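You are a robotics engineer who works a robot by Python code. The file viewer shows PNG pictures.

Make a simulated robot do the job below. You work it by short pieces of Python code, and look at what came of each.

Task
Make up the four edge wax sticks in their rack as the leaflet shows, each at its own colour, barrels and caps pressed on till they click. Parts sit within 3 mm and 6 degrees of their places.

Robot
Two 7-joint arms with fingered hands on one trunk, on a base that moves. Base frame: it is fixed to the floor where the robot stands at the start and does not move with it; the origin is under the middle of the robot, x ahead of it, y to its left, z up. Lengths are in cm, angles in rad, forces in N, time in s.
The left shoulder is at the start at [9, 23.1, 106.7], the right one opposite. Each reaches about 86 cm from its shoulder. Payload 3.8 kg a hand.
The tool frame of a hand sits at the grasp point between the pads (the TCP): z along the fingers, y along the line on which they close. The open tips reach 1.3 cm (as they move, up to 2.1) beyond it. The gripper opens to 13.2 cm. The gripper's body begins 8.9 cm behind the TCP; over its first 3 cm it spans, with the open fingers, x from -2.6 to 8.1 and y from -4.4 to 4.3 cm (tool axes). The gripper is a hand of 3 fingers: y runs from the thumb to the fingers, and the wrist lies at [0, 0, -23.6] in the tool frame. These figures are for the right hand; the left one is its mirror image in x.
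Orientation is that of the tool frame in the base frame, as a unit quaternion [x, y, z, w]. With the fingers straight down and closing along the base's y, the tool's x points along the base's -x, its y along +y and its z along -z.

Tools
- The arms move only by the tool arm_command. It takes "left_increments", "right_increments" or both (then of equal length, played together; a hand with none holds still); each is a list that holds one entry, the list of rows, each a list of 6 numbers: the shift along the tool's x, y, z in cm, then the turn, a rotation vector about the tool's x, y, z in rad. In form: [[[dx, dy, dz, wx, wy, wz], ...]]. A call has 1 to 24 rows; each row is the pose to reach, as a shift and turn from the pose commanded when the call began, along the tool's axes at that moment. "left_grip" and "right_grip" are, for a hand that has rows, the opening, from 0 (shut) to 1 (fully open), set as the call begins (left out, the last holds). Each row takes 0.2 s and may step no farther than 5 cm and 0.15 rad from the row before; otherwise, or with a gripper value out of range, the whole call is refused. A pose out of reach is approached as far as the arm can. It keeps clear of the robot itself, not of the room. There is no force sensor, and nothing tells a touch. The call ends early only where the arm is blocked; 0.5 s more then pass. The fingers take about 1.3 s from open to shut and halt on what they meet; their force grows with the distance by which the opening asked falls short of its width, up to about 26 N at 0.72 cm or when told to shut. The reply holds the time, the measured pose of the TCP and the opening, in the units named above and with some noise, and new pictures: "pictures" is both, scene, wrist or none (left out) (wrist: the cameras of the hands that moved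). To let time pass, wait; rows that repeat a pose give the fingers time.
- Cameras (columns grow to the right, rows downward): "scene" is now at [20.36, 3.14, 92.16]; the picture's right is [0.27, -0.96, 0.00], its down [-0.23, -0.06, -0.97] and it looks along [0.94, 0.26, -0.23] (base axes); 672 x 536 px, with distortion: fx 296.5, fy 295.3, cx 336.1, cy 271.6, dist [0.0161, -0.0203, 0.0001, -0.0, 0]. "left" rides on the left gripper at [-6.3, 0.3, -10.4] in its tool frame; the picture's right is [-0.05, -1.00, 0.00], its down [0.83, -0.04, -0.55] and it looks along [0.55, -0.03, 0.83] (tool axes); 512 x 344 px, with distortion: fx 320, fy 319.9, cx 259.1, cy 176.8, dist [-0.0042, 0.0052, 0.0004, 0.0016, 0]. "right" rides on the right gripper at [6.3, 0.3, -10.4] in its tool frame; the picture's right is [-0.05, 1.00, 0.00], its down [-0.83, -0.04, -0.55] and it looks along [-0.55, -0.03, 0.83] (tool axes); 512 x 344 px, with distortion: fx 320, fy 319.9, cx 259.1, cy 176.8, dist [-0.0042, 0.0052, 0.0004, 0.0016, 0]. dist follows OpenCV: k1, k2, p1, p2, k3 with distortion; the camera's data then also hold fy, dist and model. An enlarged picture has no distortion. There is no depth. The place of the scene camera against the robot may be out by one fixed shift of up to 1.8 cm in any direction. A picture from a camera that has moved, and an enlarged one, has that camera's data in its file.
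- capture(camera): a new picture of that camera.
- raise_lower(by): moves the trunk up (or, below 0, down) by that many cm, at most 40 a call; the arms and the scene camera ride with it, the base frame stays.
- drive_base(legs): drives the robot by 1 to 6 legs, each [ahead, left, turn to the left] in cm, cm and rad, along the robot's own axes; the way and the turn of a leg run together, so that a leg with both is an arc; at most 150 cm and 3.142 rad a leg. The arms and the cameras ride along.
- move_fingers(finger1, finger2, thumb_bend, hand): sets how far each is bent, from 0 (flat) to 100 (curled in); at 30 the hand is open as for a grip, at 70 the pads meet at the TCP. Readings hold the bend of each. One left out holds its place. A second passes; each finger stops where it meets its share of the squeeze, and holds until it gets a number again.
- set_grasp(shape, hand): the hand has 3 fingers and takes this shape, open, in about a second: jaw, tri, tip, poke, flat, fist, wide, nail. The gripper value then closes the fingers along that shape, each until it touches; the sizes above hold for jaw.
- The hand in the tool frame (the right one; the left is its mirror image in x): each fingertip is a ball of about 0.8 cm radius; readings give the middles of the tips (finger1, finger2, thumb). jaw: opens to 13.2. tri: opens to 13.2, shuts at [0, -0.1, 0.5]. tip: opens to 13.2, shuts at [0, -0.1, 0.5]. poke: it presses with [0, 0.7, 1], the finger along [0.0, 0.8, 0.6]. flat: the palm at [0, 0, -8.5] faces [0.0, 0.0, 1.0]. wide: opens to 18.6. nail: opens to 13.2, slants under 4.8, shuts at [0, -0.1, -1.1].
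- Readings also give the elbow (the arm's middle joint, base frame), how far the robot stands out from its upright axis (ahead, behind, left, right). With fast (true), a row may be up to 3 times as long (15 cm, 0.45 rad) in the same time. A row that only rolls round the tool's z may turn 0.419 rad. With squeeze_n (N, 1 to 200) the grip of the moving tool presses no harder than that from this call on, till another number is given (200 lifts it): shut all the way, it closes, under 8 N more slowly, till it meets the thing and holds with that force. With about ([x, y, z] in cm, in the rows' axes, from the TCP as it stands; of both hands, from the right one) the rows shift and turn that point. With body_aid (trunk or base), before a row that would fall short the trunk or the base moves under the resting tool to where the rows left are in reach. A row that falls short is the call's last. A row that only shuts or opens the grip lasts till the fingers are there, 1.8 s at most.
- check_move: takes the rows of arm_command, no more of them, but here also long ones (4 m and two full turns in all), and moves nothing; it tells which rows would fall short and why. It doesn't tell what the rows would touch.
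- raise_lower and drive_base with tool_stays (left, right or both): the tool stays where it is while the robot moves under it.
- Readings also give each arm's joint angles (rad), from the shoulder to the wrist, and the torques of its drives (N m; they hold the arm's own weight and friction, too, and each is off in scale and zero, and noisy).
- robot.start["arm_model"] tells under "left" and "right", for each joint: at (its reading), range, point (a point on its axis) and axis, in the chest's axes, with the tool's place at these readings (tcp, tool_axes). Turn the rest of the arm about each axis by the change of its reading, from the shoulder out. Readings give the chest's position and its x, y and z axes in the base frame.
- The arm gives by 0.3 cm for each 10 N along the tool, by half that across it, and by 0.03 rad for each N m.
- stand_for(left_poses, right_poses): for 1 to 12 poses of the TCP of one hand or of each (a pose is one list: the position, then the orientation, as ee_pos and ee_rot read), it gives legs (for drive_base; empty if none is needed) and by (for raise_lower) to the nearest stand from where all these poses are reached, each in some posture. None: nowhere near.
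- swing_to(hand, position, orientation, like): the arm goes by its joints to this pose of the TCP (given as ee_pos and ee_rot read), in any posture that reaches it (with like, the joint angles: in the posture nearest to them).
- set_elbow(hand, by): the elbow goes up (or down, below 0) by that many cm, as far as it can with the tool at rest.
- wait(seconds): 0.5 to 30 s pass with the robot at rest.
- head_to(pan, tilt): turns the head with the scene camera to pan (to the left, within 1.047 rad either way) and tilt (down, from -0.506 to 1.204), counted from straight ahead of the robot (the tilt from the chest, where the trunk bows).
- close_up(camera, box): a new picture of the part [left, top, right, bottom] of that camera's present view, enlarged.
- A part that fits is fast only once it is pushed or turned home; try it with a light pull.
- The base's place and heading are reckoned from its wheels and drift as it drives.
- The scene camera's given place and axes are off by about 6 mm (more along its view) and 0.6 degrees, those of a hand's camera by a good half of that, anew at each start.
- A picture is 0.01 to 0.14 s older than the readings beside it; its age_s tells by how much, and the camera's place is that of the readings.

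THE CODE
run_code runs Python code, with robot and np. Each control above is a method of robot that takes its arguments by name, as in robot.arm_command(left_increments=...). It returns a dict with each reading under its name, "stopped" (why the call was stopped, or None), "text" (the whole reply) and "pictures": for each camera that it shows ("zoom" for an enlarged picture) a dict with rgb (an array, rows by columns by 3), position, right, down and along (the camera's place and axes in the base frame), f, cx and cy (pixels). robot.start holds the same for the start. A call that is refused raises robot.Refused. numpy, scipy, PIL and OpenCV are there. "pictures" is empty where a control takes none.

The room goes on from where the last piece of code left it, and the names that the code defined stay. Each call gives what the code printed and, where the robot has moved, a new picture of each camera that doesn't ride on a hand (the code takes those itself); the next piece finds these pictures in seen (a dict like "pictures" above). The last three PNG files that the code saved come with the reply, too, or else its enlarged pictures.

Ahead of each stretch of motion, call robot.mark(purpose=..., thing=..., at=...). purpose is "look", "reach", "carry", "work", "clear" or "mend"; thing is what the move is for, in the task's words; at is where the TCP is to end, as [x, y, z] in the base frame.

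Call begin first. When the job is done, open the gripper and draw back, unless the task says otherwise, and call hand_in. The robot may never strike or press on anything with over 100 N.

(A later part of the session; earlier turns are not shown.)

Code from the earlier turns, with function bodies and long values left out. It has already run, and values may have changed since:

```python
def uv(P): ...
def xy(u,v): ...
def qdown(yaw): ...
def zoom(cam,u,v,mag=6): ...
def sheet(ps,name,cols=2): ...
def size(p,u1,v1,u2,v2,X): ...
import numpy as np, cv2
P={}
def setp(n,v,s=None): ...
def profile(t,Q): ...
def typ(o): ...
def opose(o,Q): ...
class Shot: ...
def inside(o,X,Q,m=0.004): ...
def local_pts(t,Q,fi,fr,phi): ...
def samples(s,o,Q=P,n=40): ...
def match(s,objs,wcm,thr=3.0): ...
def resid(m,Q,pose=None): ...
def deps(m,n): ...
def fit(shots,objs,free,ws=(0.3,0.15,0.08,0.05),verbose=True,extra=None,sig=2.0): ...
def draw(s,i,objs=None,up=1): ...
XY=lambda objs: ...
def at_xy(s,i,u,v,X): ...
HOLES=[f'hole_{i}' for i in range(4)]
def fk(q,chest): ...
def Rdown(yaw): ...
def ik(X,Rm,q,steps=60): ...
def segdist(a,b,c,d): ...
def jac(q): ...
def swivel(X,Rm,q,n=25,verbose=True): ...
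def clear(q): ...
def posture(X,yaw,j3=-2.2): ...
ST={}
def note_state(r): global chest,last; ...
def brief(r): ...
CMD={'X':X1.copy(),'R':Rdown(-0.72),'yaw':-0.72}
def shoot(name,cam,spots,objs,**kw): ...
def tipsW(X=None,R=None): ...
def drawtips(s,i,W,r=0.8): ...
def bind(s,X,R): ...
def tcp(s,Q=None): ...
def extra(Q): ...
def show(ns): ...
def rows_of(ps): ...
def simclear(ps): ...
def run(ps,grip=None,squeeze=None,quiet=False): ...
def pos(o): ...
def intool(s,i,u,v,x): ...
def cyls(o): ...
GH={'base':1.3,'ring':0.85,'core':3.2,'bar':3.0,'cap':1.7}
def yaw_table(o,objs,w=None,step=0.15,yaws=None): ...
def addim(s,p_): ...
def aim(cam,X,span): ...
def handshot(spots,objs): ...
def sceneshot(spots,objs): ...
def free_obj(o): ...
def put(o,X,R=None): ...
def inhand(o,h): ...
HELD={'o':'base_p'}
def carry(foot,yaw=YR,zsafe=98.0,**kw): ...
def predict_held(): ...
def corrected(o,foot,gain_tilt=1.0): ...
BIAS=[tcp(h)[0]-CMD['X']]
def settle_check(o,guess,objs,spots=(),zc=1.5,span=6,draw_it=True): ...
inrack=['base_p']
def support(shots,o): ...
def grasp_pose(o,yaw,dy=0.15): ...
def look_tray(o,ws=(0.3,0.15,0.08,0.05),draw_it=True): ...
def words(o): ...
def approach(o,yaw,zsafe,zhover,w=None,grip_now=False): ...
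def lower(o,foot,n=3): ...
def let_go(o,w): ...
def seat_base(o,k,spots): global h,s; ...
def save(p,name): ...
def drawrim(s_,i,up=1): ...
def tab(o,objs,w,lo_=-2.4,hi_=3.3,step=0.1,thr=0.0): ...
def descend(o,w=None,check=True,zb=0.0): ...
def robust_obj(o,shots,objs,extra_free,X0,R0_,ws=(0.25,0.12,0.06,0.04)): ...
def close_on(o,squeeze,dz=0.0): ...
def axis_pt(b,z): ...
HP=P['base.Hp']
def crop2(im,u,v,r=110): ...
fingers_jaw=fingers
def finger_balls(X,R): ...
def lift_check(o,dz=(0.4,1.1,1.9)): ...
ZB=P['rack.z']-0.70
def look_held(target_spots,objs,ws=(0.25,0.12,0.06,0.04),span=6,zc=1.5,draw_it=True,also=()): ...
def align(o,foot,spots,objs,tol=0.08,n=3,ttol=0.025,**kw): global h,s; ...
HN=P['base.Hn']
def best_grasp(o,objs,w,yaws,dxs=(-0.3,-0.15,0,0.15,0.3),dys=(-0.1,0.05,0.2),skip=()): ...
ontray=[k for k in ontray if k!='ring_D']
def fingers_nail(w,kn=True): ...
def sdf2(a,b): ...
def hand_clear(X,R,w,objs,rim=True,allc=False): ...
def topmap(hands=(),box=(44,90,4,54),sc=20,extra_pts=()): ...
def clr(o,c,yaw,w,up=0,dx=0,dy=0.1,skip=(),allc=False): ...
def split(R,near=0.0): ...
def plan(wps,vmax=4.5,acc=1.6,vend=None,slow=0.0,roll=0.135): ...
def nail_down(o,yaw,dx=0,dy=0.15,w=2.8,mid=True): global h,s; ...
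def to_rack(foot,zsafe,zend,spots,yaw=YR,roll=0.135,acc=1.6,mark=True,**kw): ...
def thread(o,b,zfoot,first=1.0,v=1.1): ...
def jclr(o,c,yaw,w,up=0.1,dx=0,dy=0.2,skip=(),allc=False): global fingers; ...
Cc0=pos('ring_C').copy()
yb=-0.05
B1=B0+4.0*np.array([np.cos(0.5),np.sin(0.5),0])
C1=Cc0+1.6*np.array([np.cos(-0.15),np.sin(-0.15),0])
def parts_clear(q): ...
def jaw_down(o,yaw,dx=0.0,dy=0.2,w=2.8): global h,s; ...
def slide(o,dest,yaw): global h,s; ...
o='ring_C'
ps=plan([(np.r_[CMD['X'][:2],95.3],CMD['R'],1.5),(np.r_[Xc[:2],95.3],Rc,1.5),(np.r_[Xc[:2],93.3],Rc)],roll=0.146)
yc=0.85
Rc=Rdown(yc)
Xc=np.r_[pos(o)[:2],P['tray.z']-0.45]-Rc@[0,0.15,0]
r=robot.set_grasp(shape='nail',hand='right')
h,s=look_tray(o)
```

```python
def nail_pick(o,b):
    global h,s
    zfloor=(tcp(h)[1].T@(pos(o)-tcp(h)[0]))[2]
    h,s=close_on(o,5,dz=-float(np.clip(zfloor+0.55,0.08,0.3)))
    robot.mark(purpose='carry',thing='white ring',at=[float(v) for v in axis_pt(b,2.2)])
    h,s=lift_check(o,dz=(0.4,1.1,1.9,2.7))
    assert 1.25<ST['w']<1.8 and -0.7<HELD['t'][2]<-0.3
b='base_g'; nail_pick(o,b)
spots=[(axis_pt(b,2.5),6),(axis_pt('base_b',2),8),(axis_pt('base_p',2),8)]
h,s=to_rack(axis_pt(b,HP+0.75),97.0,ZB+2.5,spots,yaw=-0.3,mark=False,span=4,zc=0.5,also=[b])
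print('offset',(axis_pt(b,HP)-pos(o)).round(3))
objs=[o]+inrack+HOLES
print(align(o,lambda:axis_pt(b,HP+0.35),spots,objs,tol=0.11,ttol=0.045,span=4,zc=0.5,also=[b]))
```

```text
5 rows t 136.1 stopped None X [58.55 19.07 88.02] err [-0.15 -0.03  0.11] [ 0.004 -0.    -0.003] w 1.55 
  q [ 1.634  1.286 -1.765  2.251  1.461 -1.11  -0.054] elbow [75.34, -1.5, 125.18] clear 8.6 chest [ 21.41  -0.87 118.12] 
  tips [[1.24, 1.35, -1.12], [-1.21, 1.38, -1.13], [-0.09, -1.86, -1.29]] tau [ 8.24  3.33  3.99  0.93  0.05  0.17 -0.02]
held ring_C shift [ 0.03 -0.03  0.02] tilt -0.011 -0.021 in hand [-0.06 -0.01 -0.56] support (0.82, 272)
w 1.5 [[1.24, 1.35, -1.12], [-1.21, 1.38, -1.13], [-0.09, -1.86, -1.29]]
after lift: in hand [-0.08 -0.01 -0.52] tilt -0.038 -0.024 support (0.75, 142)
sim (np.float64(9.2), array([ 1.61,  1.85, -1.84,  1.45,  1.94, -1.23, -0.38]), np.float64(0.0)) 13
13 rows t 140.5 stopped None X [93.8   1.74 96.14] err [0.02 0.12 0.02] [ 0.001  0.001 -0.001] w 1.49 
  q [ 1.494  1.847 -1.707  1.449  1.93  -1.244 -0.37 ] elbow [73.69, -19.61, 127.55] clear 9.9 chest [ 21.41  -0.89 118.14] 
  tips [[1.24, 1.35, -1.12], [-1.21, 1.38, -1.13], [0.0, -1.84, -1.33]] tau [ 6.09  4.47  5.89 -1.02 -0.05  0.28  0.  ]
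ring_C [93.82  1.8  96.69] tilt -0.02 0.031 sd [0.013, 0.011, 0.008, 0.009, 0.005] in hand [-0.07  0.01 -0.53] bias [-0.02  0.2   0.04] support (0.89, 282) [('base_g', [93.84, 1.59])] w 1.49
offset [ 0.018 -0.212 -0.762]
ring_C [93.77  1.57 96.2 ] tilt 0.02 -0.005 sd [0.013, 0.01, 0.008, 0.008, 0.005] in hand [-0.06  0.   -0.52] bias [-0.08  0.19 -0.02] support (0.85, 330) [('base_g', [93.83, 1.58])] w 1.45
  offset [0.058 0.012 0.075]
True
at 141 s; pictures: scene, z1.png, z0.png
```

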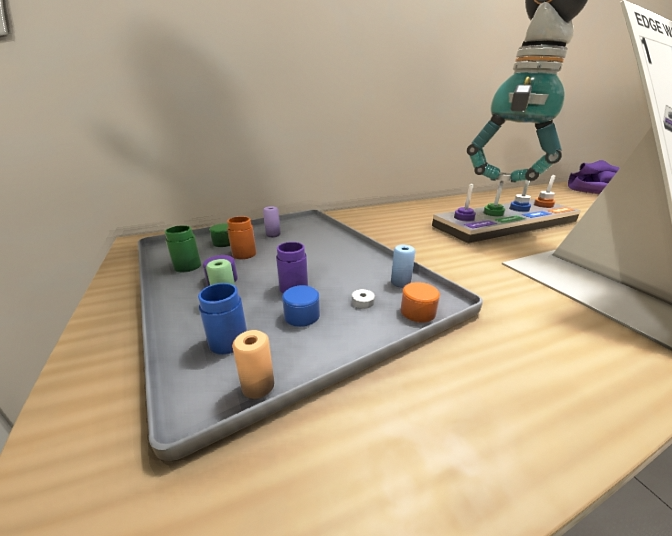

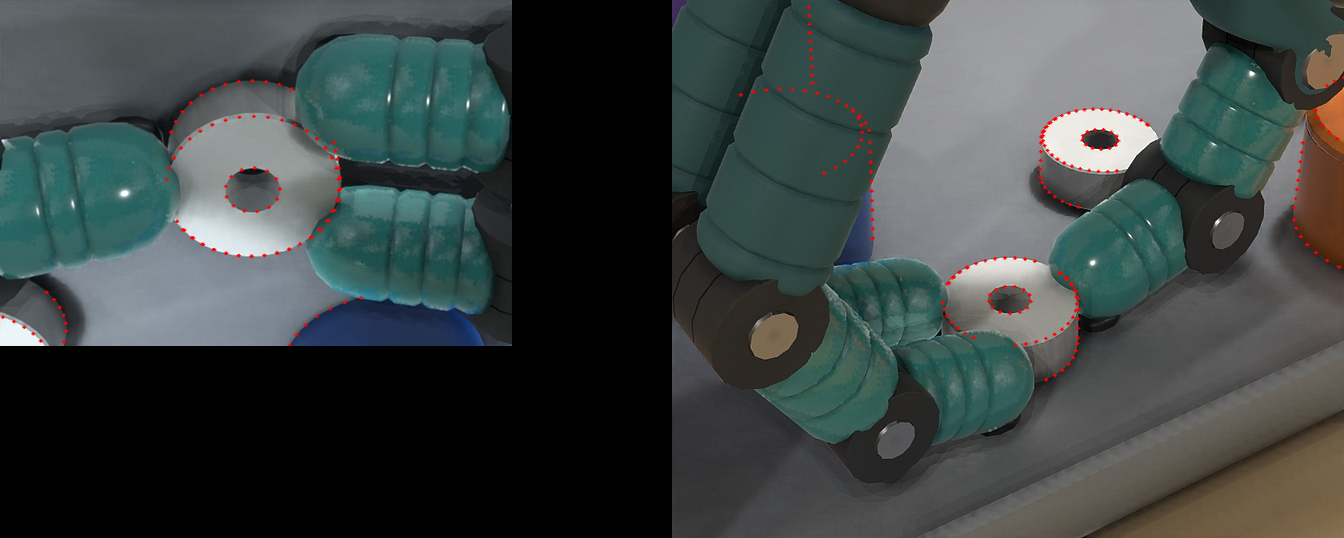

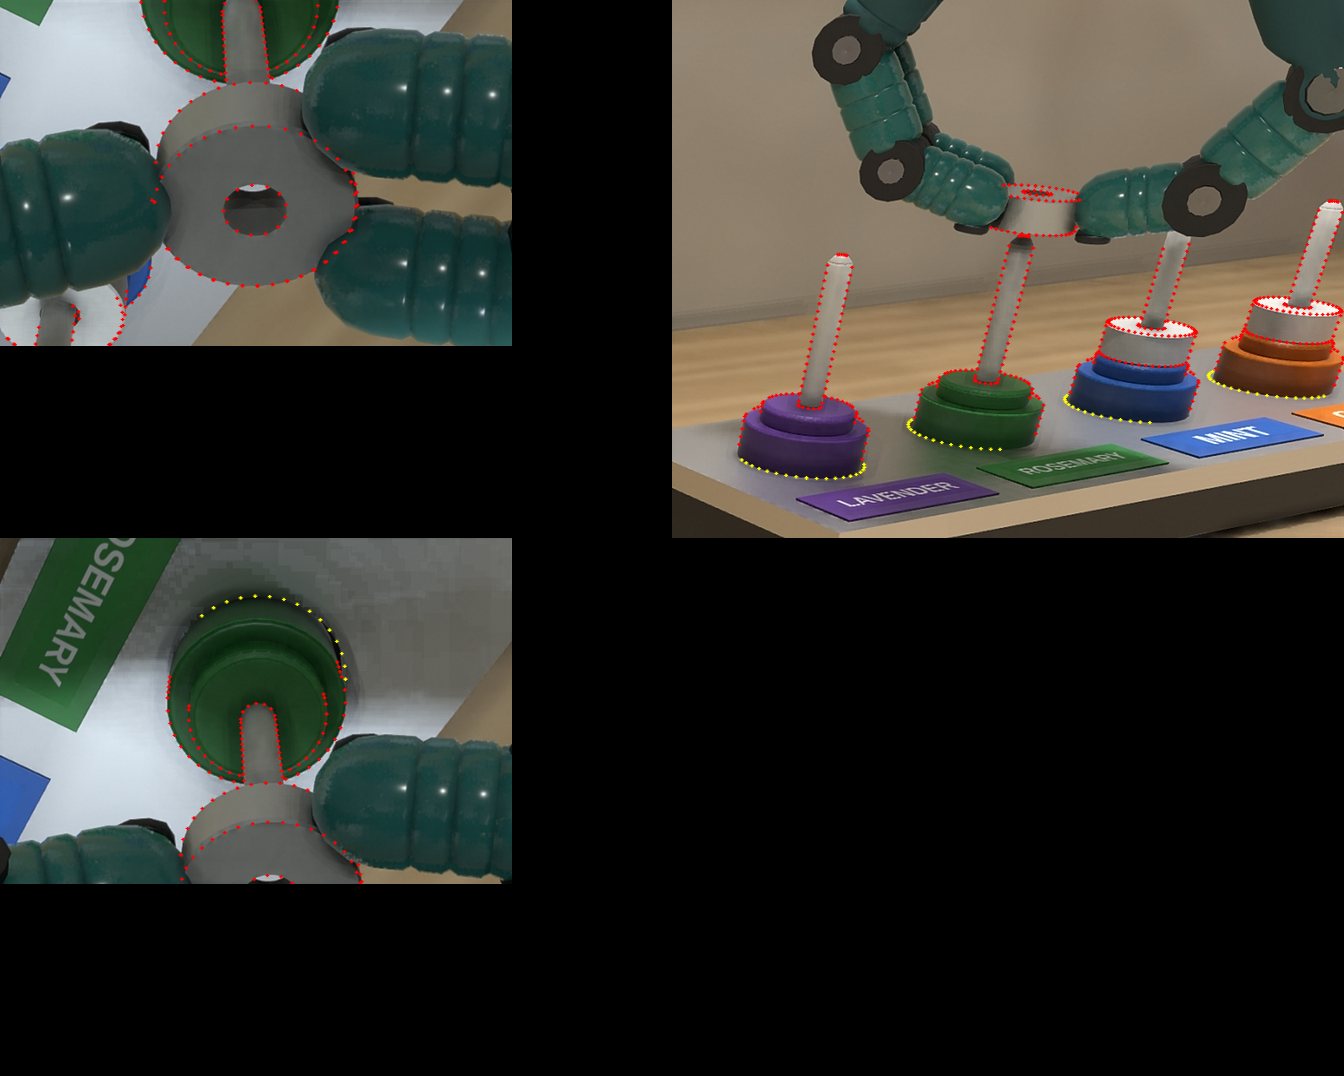

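```python
def ring_on(o,b,spots,w=3.3):
    global h,s
    objs=[o]+inrack+HOLES
    thread(o,b,ZB+HN+0.5)
    h,s=look_held(spots,objs,span=4,zc=0.5,also=[b]); off=axis_pt(b,HN)-pos(o); print(off.round(2),parts_clear(ST['q']))
    assert np.linalg.norm(off[:2])<0.2 and off[2]>-1.0 and HELD['sup'][0]>0.65
    let_go(o,w)
    h,s=settle_check(o,axis_pt(b,HN),objs,spots[1:],zc=0.5); inrack.append(o); sheet([draw(h,0),draw(s,0)],'z2.png')
    assert abs(pos(o)[2]-ZB-HN)<0.1
ring_on(o,b,spots)
o='ring_B'
T=[(round(clr(o,pos(o),y,3.2,dy=0.15)[0],2),round(float(y),2)) for y in np.arange(-1.3,0.3,0.1)]; print(T)
yb=max([t for t in T if t[0]>0.95] or [max(T)],key=lambda t:t[1])[1]; print(yb)
GH['ring']=-0.45-0.47
h,s=approach(o,yb,97.0,93.8)
q,e=ik(np.r_[pos(o)[:2],88.0],Rdown(yb),ST['q']); print(parts_clear(q),q.round(2)); q,e=ik(pos('hole_0')+[0,0,1.5],Rdown(-0.5),q); print(parts_clear(q))
```

```text
ring_C [93.75  1.41 92.44] tilt 0.02 -0.002 sd [0.011, 0.009, 0.011, 0.009, 0.007] in hand [-0.07 -0.01 -0.5 ] bias [-0.14  0.03  0.02] support (0.78, 347) [('base_g', [93.82, 1.54])] w 1.45
[ 0.07  0.13 -0.51] [np.float64(7.2), np.float64(20.7), np.float64(17.9)]
fit: n 1322 median |r| px 0.41 inliers 0.91
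ring_C [93.78  1.54 91.96] vs guess [-0.04  0.    0.03] tilt -0.002 0.006
[(1.47, -1.3), (1.48, -1.2), (1.37, -1.1), (1.31, -1.0), (1.3, -0.9), (1.1, -0.8), (0.68, -0.7), (0.12, -0.6), (-0.41, -0.5), (-0.76, -0.4), (-1.29, -0.3), (-1.44, -0.2), (-1.63, -0.1), (-1.67, 0.0), (-1.46, 0.1), (-1.44, 0.2)]
-0.8
12 rows t 147.3 stopped None X [63.7  18.32 93.76] err [-0.13 -0.19 -0.04] [ 0.003 -0.003 -0.001] w 3.2 
  q [ 1.642  1.473 -1.604  2.215  1.635 -1.251  1.354] elbow [75.92, -7.04, 126.8] clear 9.9 chest [ 21.67  -0.67 118.16] 
  tips [[1.2, 2.33, -1.07], [-1.21, 2.33, -1.17], [-0.02, -2.55, -1.16]] tau [ 8.61  3.39  5.29  0.37 -0.05  0.3  -0.05]
ring_B moved [ 0. -0.] support (0.92, 243) bias [-0.19 -0.07  0.09] in tool [-0.08  0.34  5.35]
[np.float64(6.3), np.float64(11.6), np.float64(9.9)] [ 1.53  1.39 -1.67  2.16  1.5  -1.14  1.38]
[np.float64(7.8), np.float64(18.3), np.float64(15.8)]
at 147 s; pictures: scene, z2.png, z0.png
```

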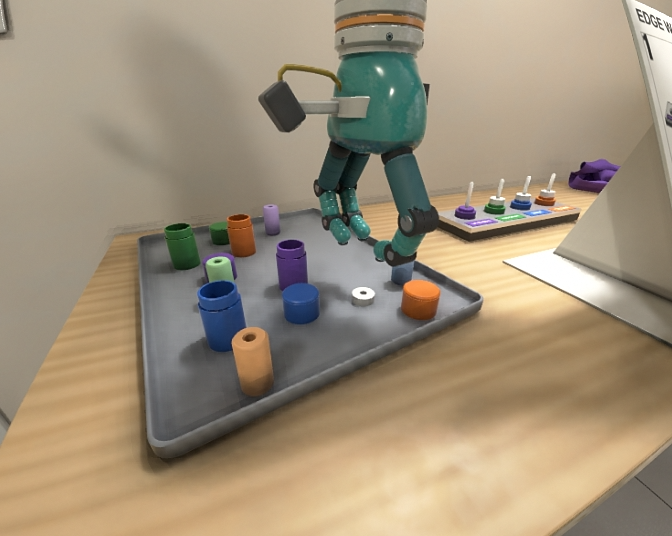

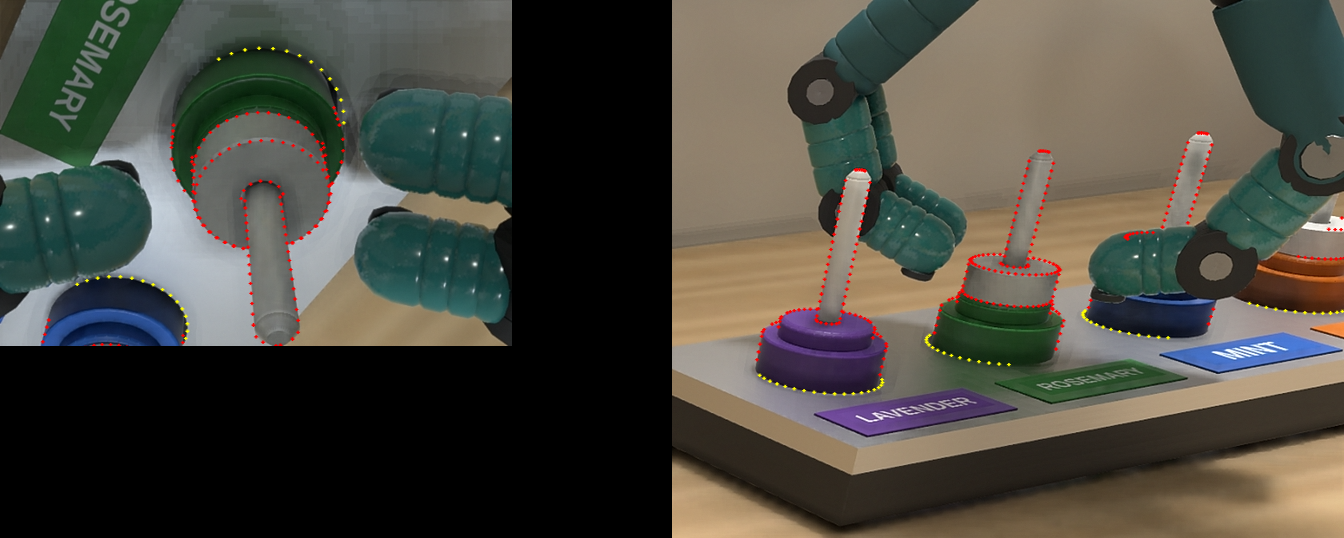

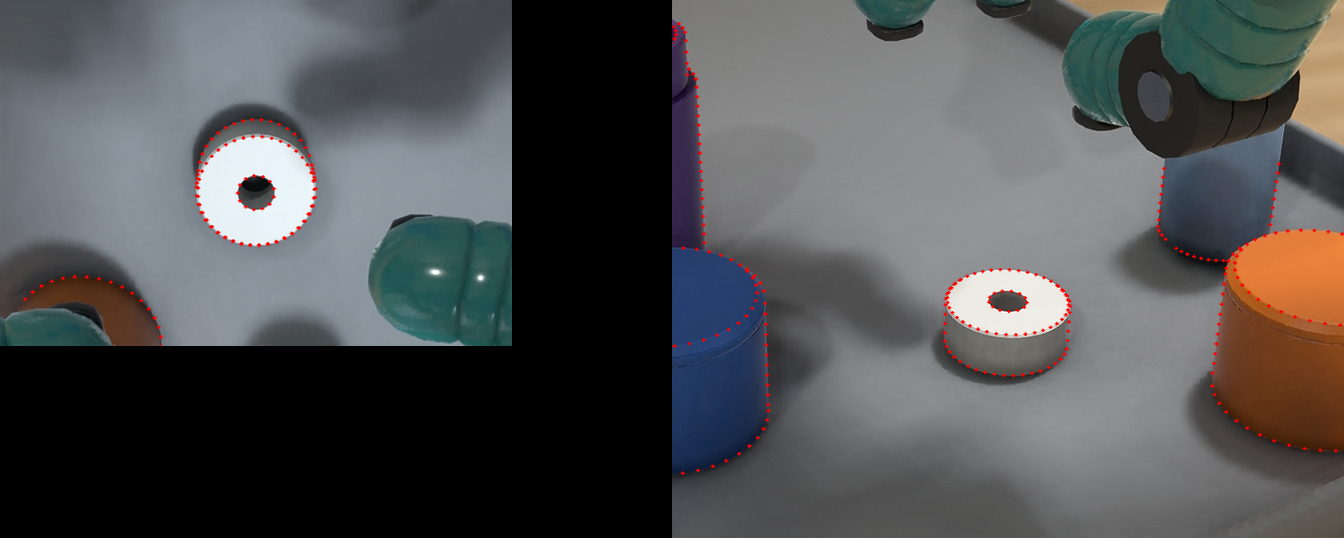

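```python
r=robot.set_elbow(hand='right',by=6); note_state(r); brief(r)
h,s=look_tray(o)
nail_down(o,yb,w=3.2,mid=False); print(parts_clear(ST['q']))
t=tcp(h)[1].T@(pos(o)-tcp(h)[0]); assert abs(t[0])<0.3 and abs(t[1]-0.1)<0.4
b='base_p'; nail_pick(o,b)
spots=[(axis_pt(b,2.5),6),(axis_pt('base_g',2),8)]
h,s=to_rack(axis_pt(b,HP+0.75),96.5,ZB+2.5,spots,yaw=-0.5,mark=False,span=4,zc=0.5,also=[b])
print('offset',(axis_pt(b,HP)-pos(o)).round(3))
objs=[o]+inrack+HOLES
print(align(o,lambda:axis_pt(b,HP+0.35),spots,objs,tol=0.11,ttol=0.045,span=4,zc=0.5,also=[b]))
```

```text
t 148.7 stopped None X [63.69 18.27 93.8 ] err [-0.14 -0.24  0.  ] [ 0.004 -0.002 -0.001] w 3.2 
  q [ 2.046  1.403 -2.121  2.197  1.714 -1.03   1.321] elbow [73.86, -5.19, 132.64] clear 13.6 chest [ 21.39  -0.93 118.13] 
  tips [[1.2, 2.33, -1.07], [-1.21, 2.33, -1.17], [-0.02, -2.55, -1.16]] tau [ 8.83  0.64  5.05 -0.33 -0.13  0.09  0.02]
ring_B moved [ 0. -0.] support (0.93, 242) bias [-0.21 -0.09  0.14] in tool [-0.09  0.36  5.4 ]
ring_B moved [-0.  0.] support (0.92, 317) bias [-0.02  0.12  0.09] in tool [-0.04 -0.07 -0.43]
  room [(1.14, 'cap_o'), (1.38, 'bar_p'), (1.54, 'rim')] tips [[1.2, 2.33, -1.07], [-1.21, 2.33, -1.17], [-0.02, -2.55, -1.16]]
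[np.float64(11.1), np.float64(17.1), np.float64(15.7)]
5 rows t 151.5 stopped None X [64.01 18.66 88.07] err [0.03 0.09 0.16] [ 0.005 -0.004 -0.001] w 1.21 
  q [ 1.916  1.314 -2.164  2.147  1.587 -0.899  1.382] elbow [73.9, -2.68, 130.06] clear 11.0 chest [ 21.38  -0.91 118.15] 
  tips [[1.22, 1.05, -1.03], [-1.21, 0.98, -0.9], [0.01, -2.3, -1.21]] tau [ 8.17  1.42  3.03  1.03  0.58  0.05 -0.03]
held ring_B shift [-0.22 -0.19  0.  ] tilt -0.0 0.012 in hand [ 0.   -0.38 -0.48] support (0.85, 274)
w 1.14 [[1.17, 1.09, -1.03], [-1.21, 1.23, -0.98], [0.04, -2.03, -1.22]]
after lift: in hand [-0.07 -0.24 -0.38] tilt -0.039 0.046 support (0.9, 131)
Traceback (most recent call last):
  File "code79", line 6, in <module>
    b='base_p'; nail_pick(o,b)
                ~~~~~~~~~^^^^^
  File "code77", line 8, in nail_pick
    assert 1.25<ST['w']<1.8 and -0.7<HELD['t'][2]<-0.3
           ^^^^^^^^^^^^^^^^^^^^^^^^^^^^^^^^^^^^^^^^^^^
AssertionError
at 153 s; pictures: scene, z1.png, z0.png
```

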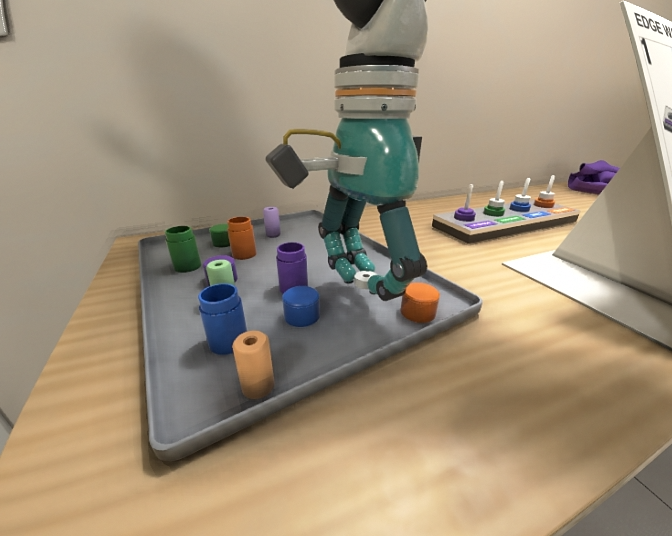

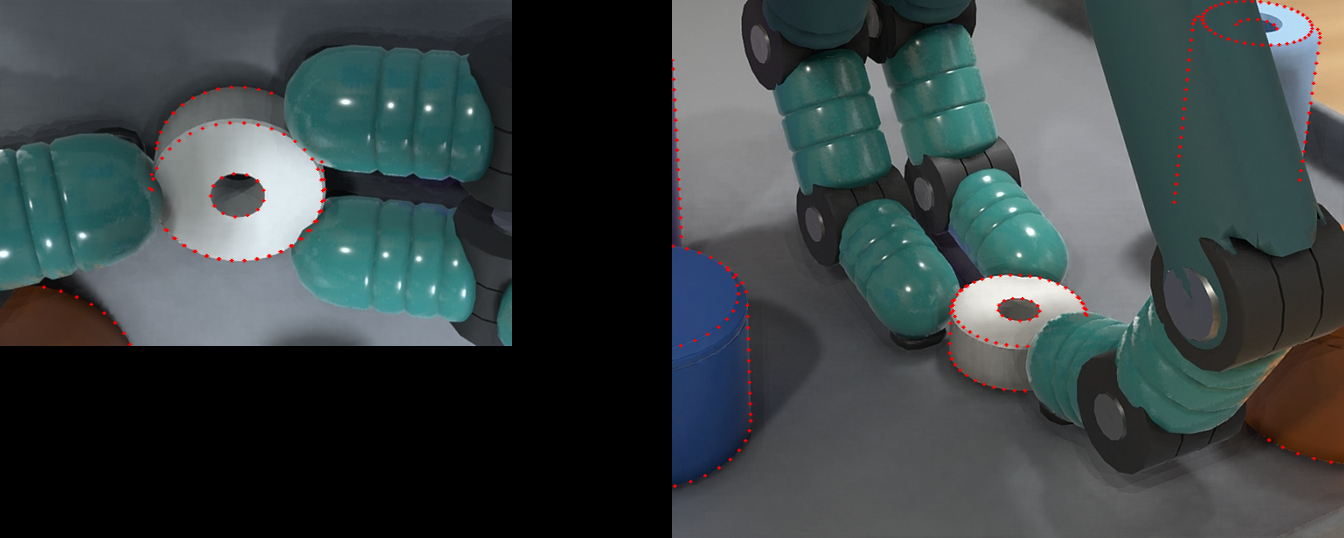

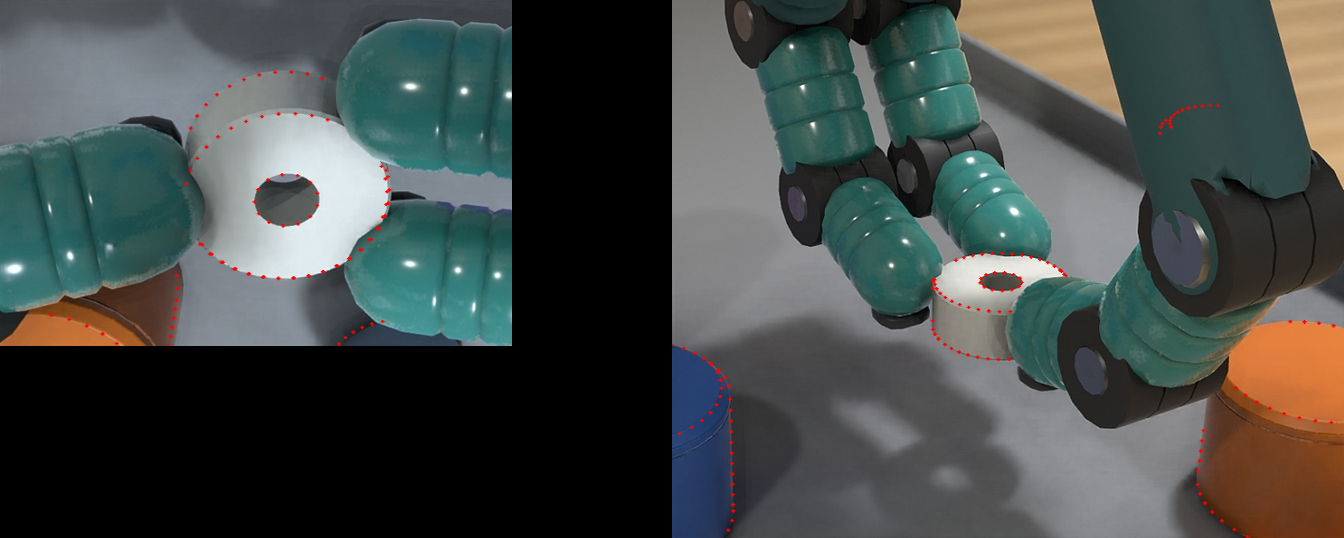

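```python
spots=[(axis_pt(b,2.5),6),(axis_pt('base_g',2),8)]
h,s=to_rack(axis_pt(b,HP+0.75),96.5,ZB+2.5,spots,yaw=-0.5,mark=False,span=4,zc=0.5,also=[b])
print('offset',(axis_pt(b,HP)-pos(o)).round(3))
objs=[o]+inrack+HOLES
print(align(o,lambda:axis_pt(b,HP+0.35),spots,objs,tol=0.11,ttol=0.045,span=4,zc=0.5,also=[b]))
```

```text
sim (np.float64(10.4), array([ 1.98,  1.81, -2.19,  1.61,  1.89, -1.15,  0.02]), np.float64(0.0)) 11
11 rows t 155.5 stopped None X [90.09  7.03 96.34] err [0.12 0.08 0.02] [-0.001  0.003 -0.002] w 1.14 
  q [ 1.901  1.799 -2.105  1.595  1.887 -1.161  0.021] elbow [73.83, -18.21, 129.28] clear 10.5 chest [ 21.46  -0.84 118.19] 
  tips [[1.17, 1.09, -1.03], [-1.21, 1.23, -0.98], [0.04, -2.03, -1.22]] tau [ 6.87  0.17  5.56 -0.89 -0.1   0.34  0.03]
ring_B [89.92  6.75 96.77] tilt 0.005 0.011 sd [0.015, 0.012, 0.008, 0.009, 0.006] in hand [ 0.01 -0.22 -0.46] bias [0.08 0.02 0.01] support (0.85, 270) [('base_p', [89.9, 6.67])] w 1.14
offset [-0.021 -0.079 -0.84 ]
True
at 155 s; pictures: scene, z0.png
```

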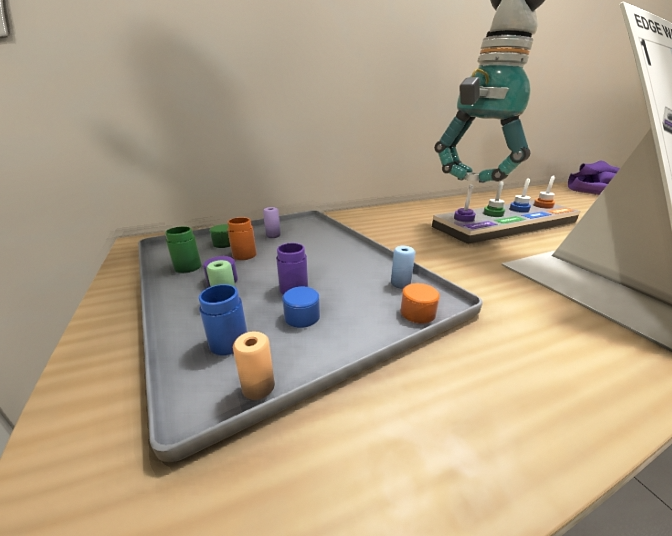

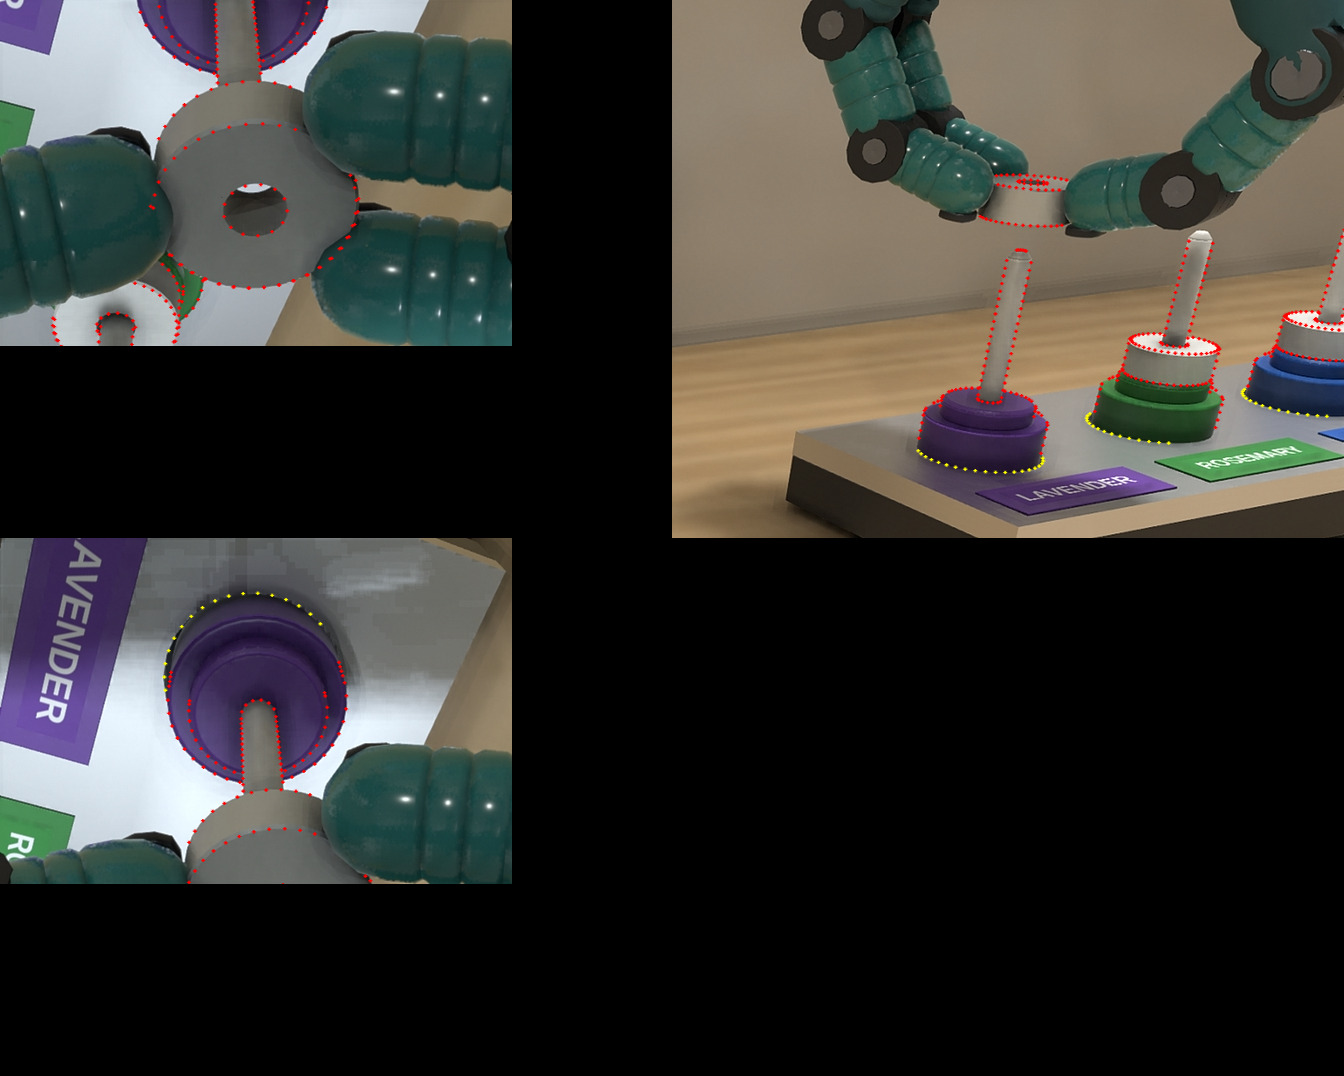

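```python
def thread(o,b,zfoot,mouth=None,v=1.1,g=0.7):
    "down along the part's axis: slowly through the mouth, then on to the foot height zfoot"
    X,R=corrected(o,np.r_[pos(b)[:2],zfoot],0); X0=CMD['X'].copy(); L=X0[2]-X[2]
    first=min(L-0.3,max(0.2,pos(o)[2]-(mouth if mouth else ZB+HP))+0.7)
    d=[0.2]+list(np.linspace(0.2,first,int(np.ceil((first-0.2)/0.45))+1)[1:])
    n=max(1,int(np.ceil((L-first-0.3)/v))); d+=(list(np.linspace(first,L-0.3,n+1)[1:]) if L-first>0.4 else [])+[L]
    xy_=X0[:2]+g*(X[:2]-X0[:2])
    run([(np.r_[xy_,X0[2]-k],R) for k in d],quiet=True)
ring_on(o,b,spots)
fingers=fingers_jaw; GH['core']=3.3
left=list(ontray)
for k in ('core_b','core_p','core_g','core_o'): tab(k,left,3.3,lo_=-1.3,hi_=1.8,thr=0.9)
```

```text
ring_B [89.76  6.7  92.52] tilt 0.002 0.017 sd [0.014, 0.012, 0.011, 0.01, 0.007] in hand [ 0.02 -0.23 -0.47] bias [-0.05  0.02  0.09] support (0.83, 236) [('base_p', [89.81, 6.64])] w 1.14
[ 0.05 -0.06 -0.59] [np.float64(8.2), np.float64(20.0), np.float64(17.5)]
fit: n 1016 median |r| px 0.28 inliers 0.91
ring_B [89.75  6.7  91.96] vs guess [-0.06  0.06  0.03] tilt 0.005 0.004
core_b -0.7:1.06capo -0.6:1.30capo -0.5:1.51capo -0.4:1.75capo -0.3:1.96rimm -0.2:1.77rimm -0.1:1.62rimm 0.0:1.51rimm 0.1:1.43rimm 0.2:1.38rimm 0.3:1.36rimm 0.4:1.35rimm 0.5:1.35rimm 0.6:1.35rimm 0.7:1.34rimm 0.8:1.34rimm 0.9:1.34capo 1.0:1.15capo 1.1:0.99capo
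core_p -1.3:1.78baro -1.2:1.94baro -1.1:2.18baro -1.0:2.48baro -0.9:2.82baro -0.8:3.04rimm -0.7:3.07rimm -0.6:2.98rimm -0.5:2.93rimm -0.4:2.90rimm -0.3:2.89capg -0.2:2.69capg -0.1:2.50capg 0.0:2.28capg 0.1:2.14capg 0.2:2.07capg 0.3:2.06capg 0.4:2.10capg 0.5:2.15capg 0.6:2.25capg 0.7:1.85baro 0.8:1.47baro 0.9:1.17baro 1.0:0.98baro 1.1:0.92baro 1.2:1.02baro 1.3:1.13baro 1.4:1.26baro 1.5:1.34baro 1.6:1.22baro 1.7:1.11baro
core_g 0.3:0.98capp 0.4:1.21capp 0.5:1.28barp 0.6:1.22barp 0.7:1.22barp 0.8:1.27barp 0.9:1.25barp 1.0:1.33barp 1.1:1.50barp 1.2:1.69capp 1.3:1.38barb 1.4:0.94barb
core_o 0.3:1.22barb 0.4:1.47rimm 0.5:1.60rimm 0.6:1.64rimm 0.7:1.53rimm 0.8:1.43rimm 0.9:1.37rimm 1.0:1.31rimm 1.1:1.30rimm 1.2:1.30rimm 1.3:1.30rimm 1.4:1.30rimm 1.5:1.30rimm 1.6:1.30rimm 1.7:1.30rimm
at 159 s; pictures: scene, z0.png, z2.png
```

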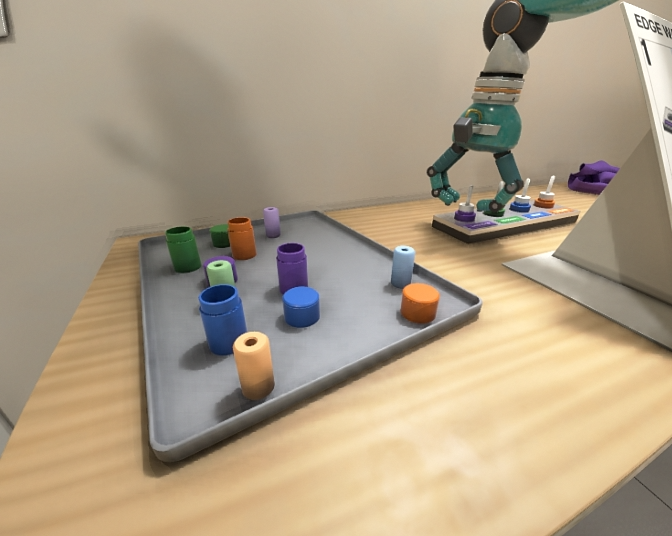

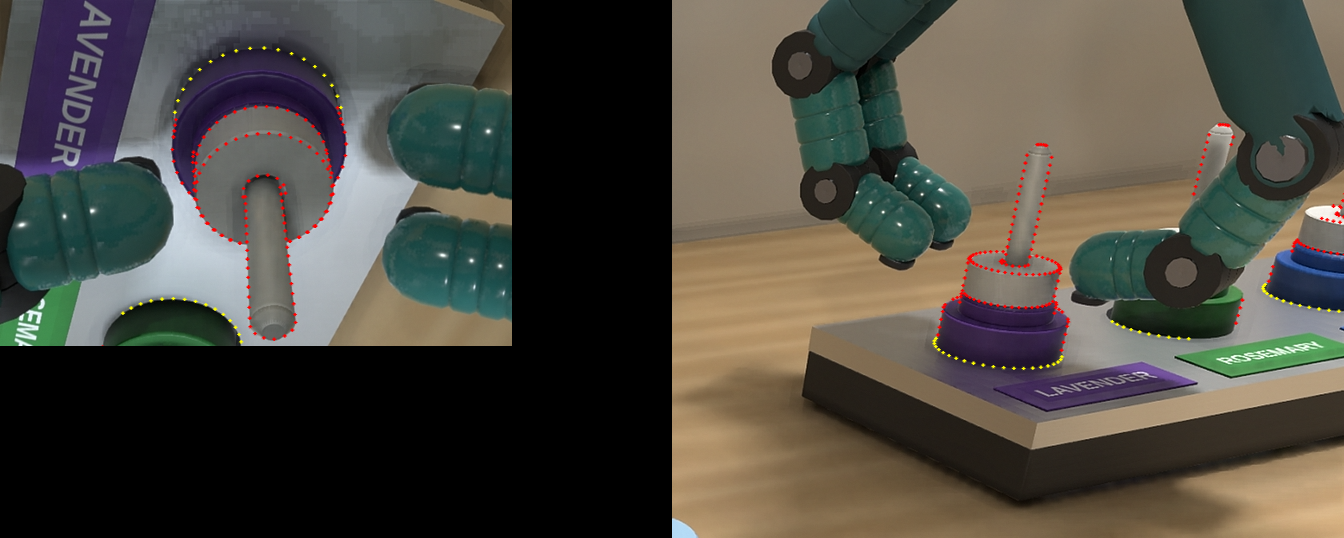

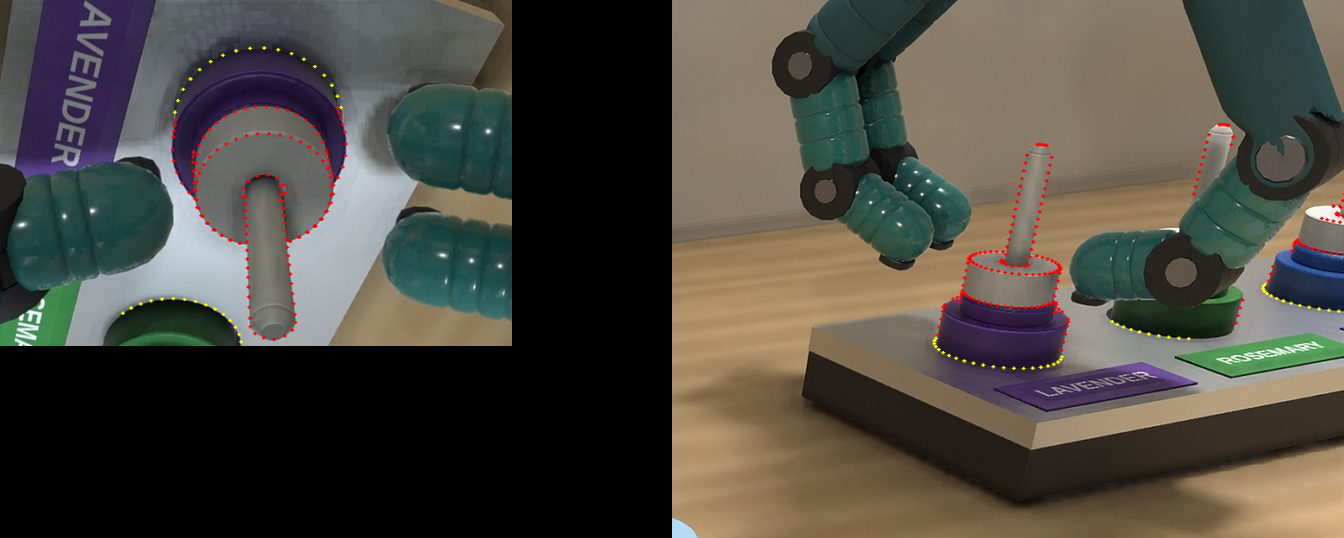

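```python
o='core_o'; yo=1.1; X,R=grasp_pose(o,yo,0.2)
ps=plan([(np.r_[CMD['X'][:2],98.3],CMD['R'],1.5),(np.r_[X[:2],99.0],R)]); print(len(ps),simclear(ps[::2]+ps[-1:]))
print(robot.check_move(right_increments=[rows_of(ps+[(X,R)])])['text'])
robot.mark(purpose='reach',thing=words(o),at=[float(v) for v in X])
run(ps)
r=robot.set_grasp(shape='jaw',hand='right'); note_state(r); fingers=fingers_jaw
run(plan([(np.r_[X[:2],95.5],R)],acc=0.3),grip=3.4/13.2); ST['yaw']=yo
h,s=look_tray(o)
```

```text
16 (np.float64(8.7), array([ 2.06,  1.11, -1.82,  2.21,  1.84, -1.15, -0.23]), np.float64(0.0))
every row is in reach
right fingertips at the last pose, as now bent (base frame): [[48.8, 23.8, 93.4], [49.9, 25.9, 93.5], [53.9, 22.6, 93.6]]
16 rows t 162.6 stopped None X [51.5 23.7 99.1] err [-0.1  -0.02  0.1 ] [-0.003 -0.007 -0.003] w 3.39 
  q [ 2.042  1.114 -1.796  2.206  1.833 -1.168 -0.225] elbow [70.83, 3.75, 133.8] clear 19.0 chest [ 21.51  -0.85 118.26] 
  tips [[1.16, 2.48, -1.09], [-1.24, 2.57, -1.19], [-0.04, -2.56, -1.18]] tau [10.69  2.44  4.95 -0.83  0.09  0.23  0.  ]
7 rows t 165.5 stopped None X [51.59 23.55 95.64] err [-0.01 -0.17  0.14] [ 0.    -0.004 -0.003] w 3.93 
  q [ 1.986  1.075 -1.847  2.211  1.738 -1.101 -0.183] elbow [70.95, 4.92, 132.31] clear 18.0 chest [ 21.52  -0.87 118.26] 
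  tips [[1.27, 2.59, 0.62], [-1.21, 2.62, 0.58], [0.05, -3.15, 0.41]] tau [10.45  1.98  4.72 -0.4  -0.1   0.27  0.01]
core_o moved [-0.01 -0.01] support (0.84, 286) bias [ 0.01 -0.1   0.06] in tool [-0.07  0.26  7.01]
at 165 s; pictures: scene, z0.png
```

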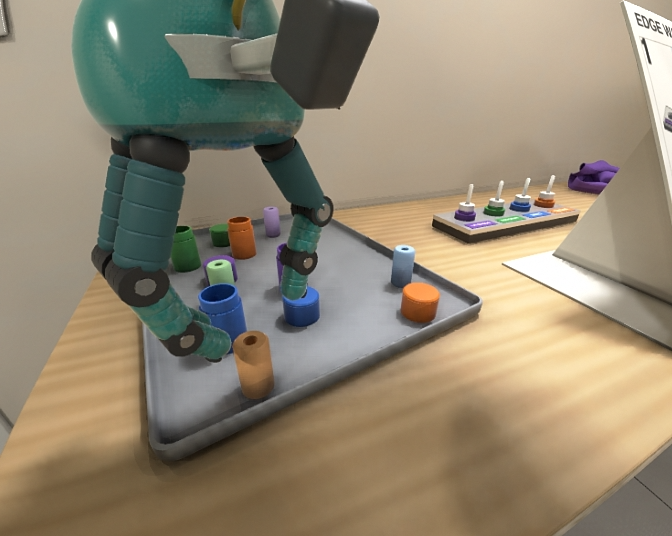

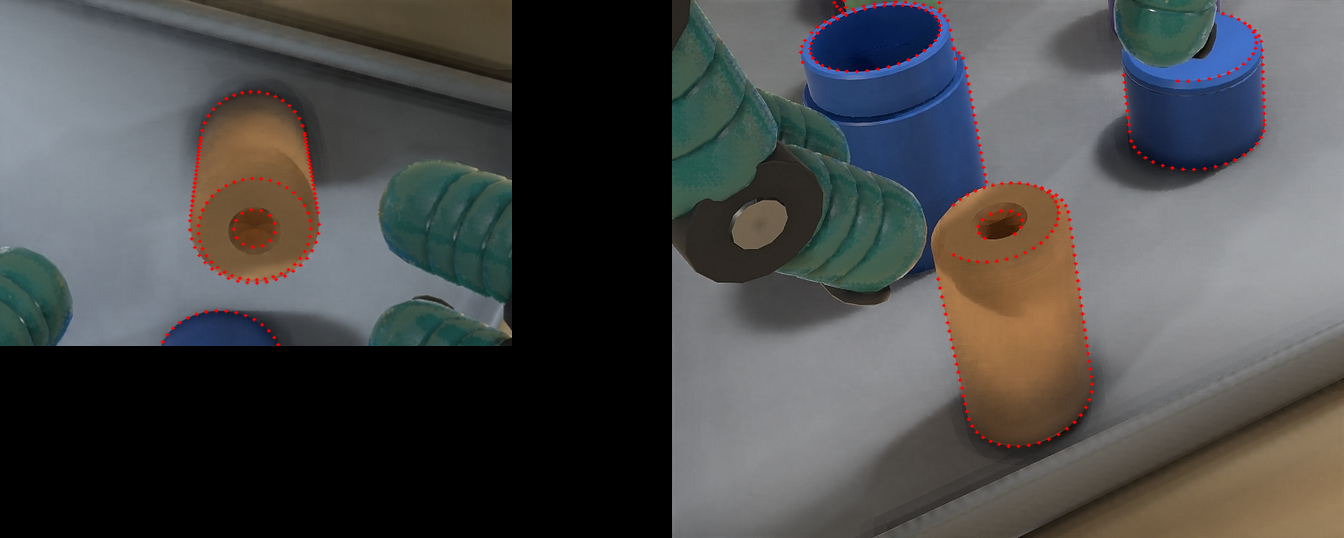

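```python
h,s=descend(o)
h,s=close_on(o,7)
b='base_o'; RH=P['ring.H']
spots=[(axis_pt(b,3),6),(axis_pt('base_b',2.5),8)]
h,s=to_rack(axis_pt(b,HP+0.75),101.0,ZB+HN+RH,spots,yaw=-0.5,span=6,zc=2.5,also=[b])
print('offset',(axis_pt(b,HP)-pos(o)).round(3))
```

```text
4 rows t 166.8 stopped None X [51.55 23.5  92.54] err [-0.04 -0.29  0.25] [-0.001 -0.003 -0.003] w 3.39 
  q [ 1.929  1.033 -1.887  2.201  1.656 -1.051 -0.145] elbow [70.97, 6.43, 130.52] clear 17.0 chest [ 21.42  -0.73 118.28] 
  tips [[1.29, 2.47, 0.46], [-1.19, 2.5, 0.47], [-0.05, -2.69, 0.38]] tau [11.13  2.64  4.76  0.26 -0.11  0.22  0.04]
core_o moved [0. 0.] support (0.92, 312) bias [-0.03 -0.18  0.15] in tool [-0.12  0.22  3.9 ]
1 rows t 168.1 stopped None X [51.52 23.49 92.52] err [-0.07 -0.3   0.23] [ 0.    -0.004 -0.003] w 1.28 
  q [ 1.929  1.033 -1.887  2.201  1.655 -1.051 -0.143] elbow [70.97, 6.43, 130.52] clear 17.0 chest [ 21.4   -0.74 118.28] 
  tips [[1.22, 1.49, 0.57], [-1.24, 1.82, 0.59], [-0.03, -1.41, 0.37]] tau [10.86  2.52  4.76 -0.05 -0.02  0.19  0.01]
held core_o shift [0.   0.02 0.05] tilt -0.017 -0.029 in hand [-0.15  0.22  3.85] support (0.9, 271)
sim (np.float64(7.4), array([ 1.87,  1.85, -2.17,  1.01,  2.09, -1.35, -0.63]), np.float64(0.0)) 18
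18 rows t 172.2 stopped None X [101.55  -8.71 100.47] err [-0.04 -0.05 -0.05] [ 0.002 -0.001  0.001] w 1.35 
  q [ 1.744  1.866 -2.018  1.023  2.061 -1.363 -0.62 ] elbow [73.48, -20.02, 128.34] clear 12.3 chest [ 21.52  -0.84 118.07] 
  tips [[1.28, 1.36, 0.42], [-1.15, 1.7, 0.5], [-0.03, -1.41, 0.37]] tau [ 5.22  1.4   4.64 -1.51 -0.07  0.3   0.04]
core_o [101.7   -8.32  96.78] tilt 0.026 0.02 sd [0.011, 0.009, 0.01, 0.003, 0.004] in hand [-0.04  0.36  3.77] bias [-0.17 -0.04  0.01] support (0.9, 239) [('base_o', [101.87, -8.43])] w 1.35
offset [ 0.164 -0.114 -0.851]
at 172 s; pictures: scene, z1.png, z0.png
```

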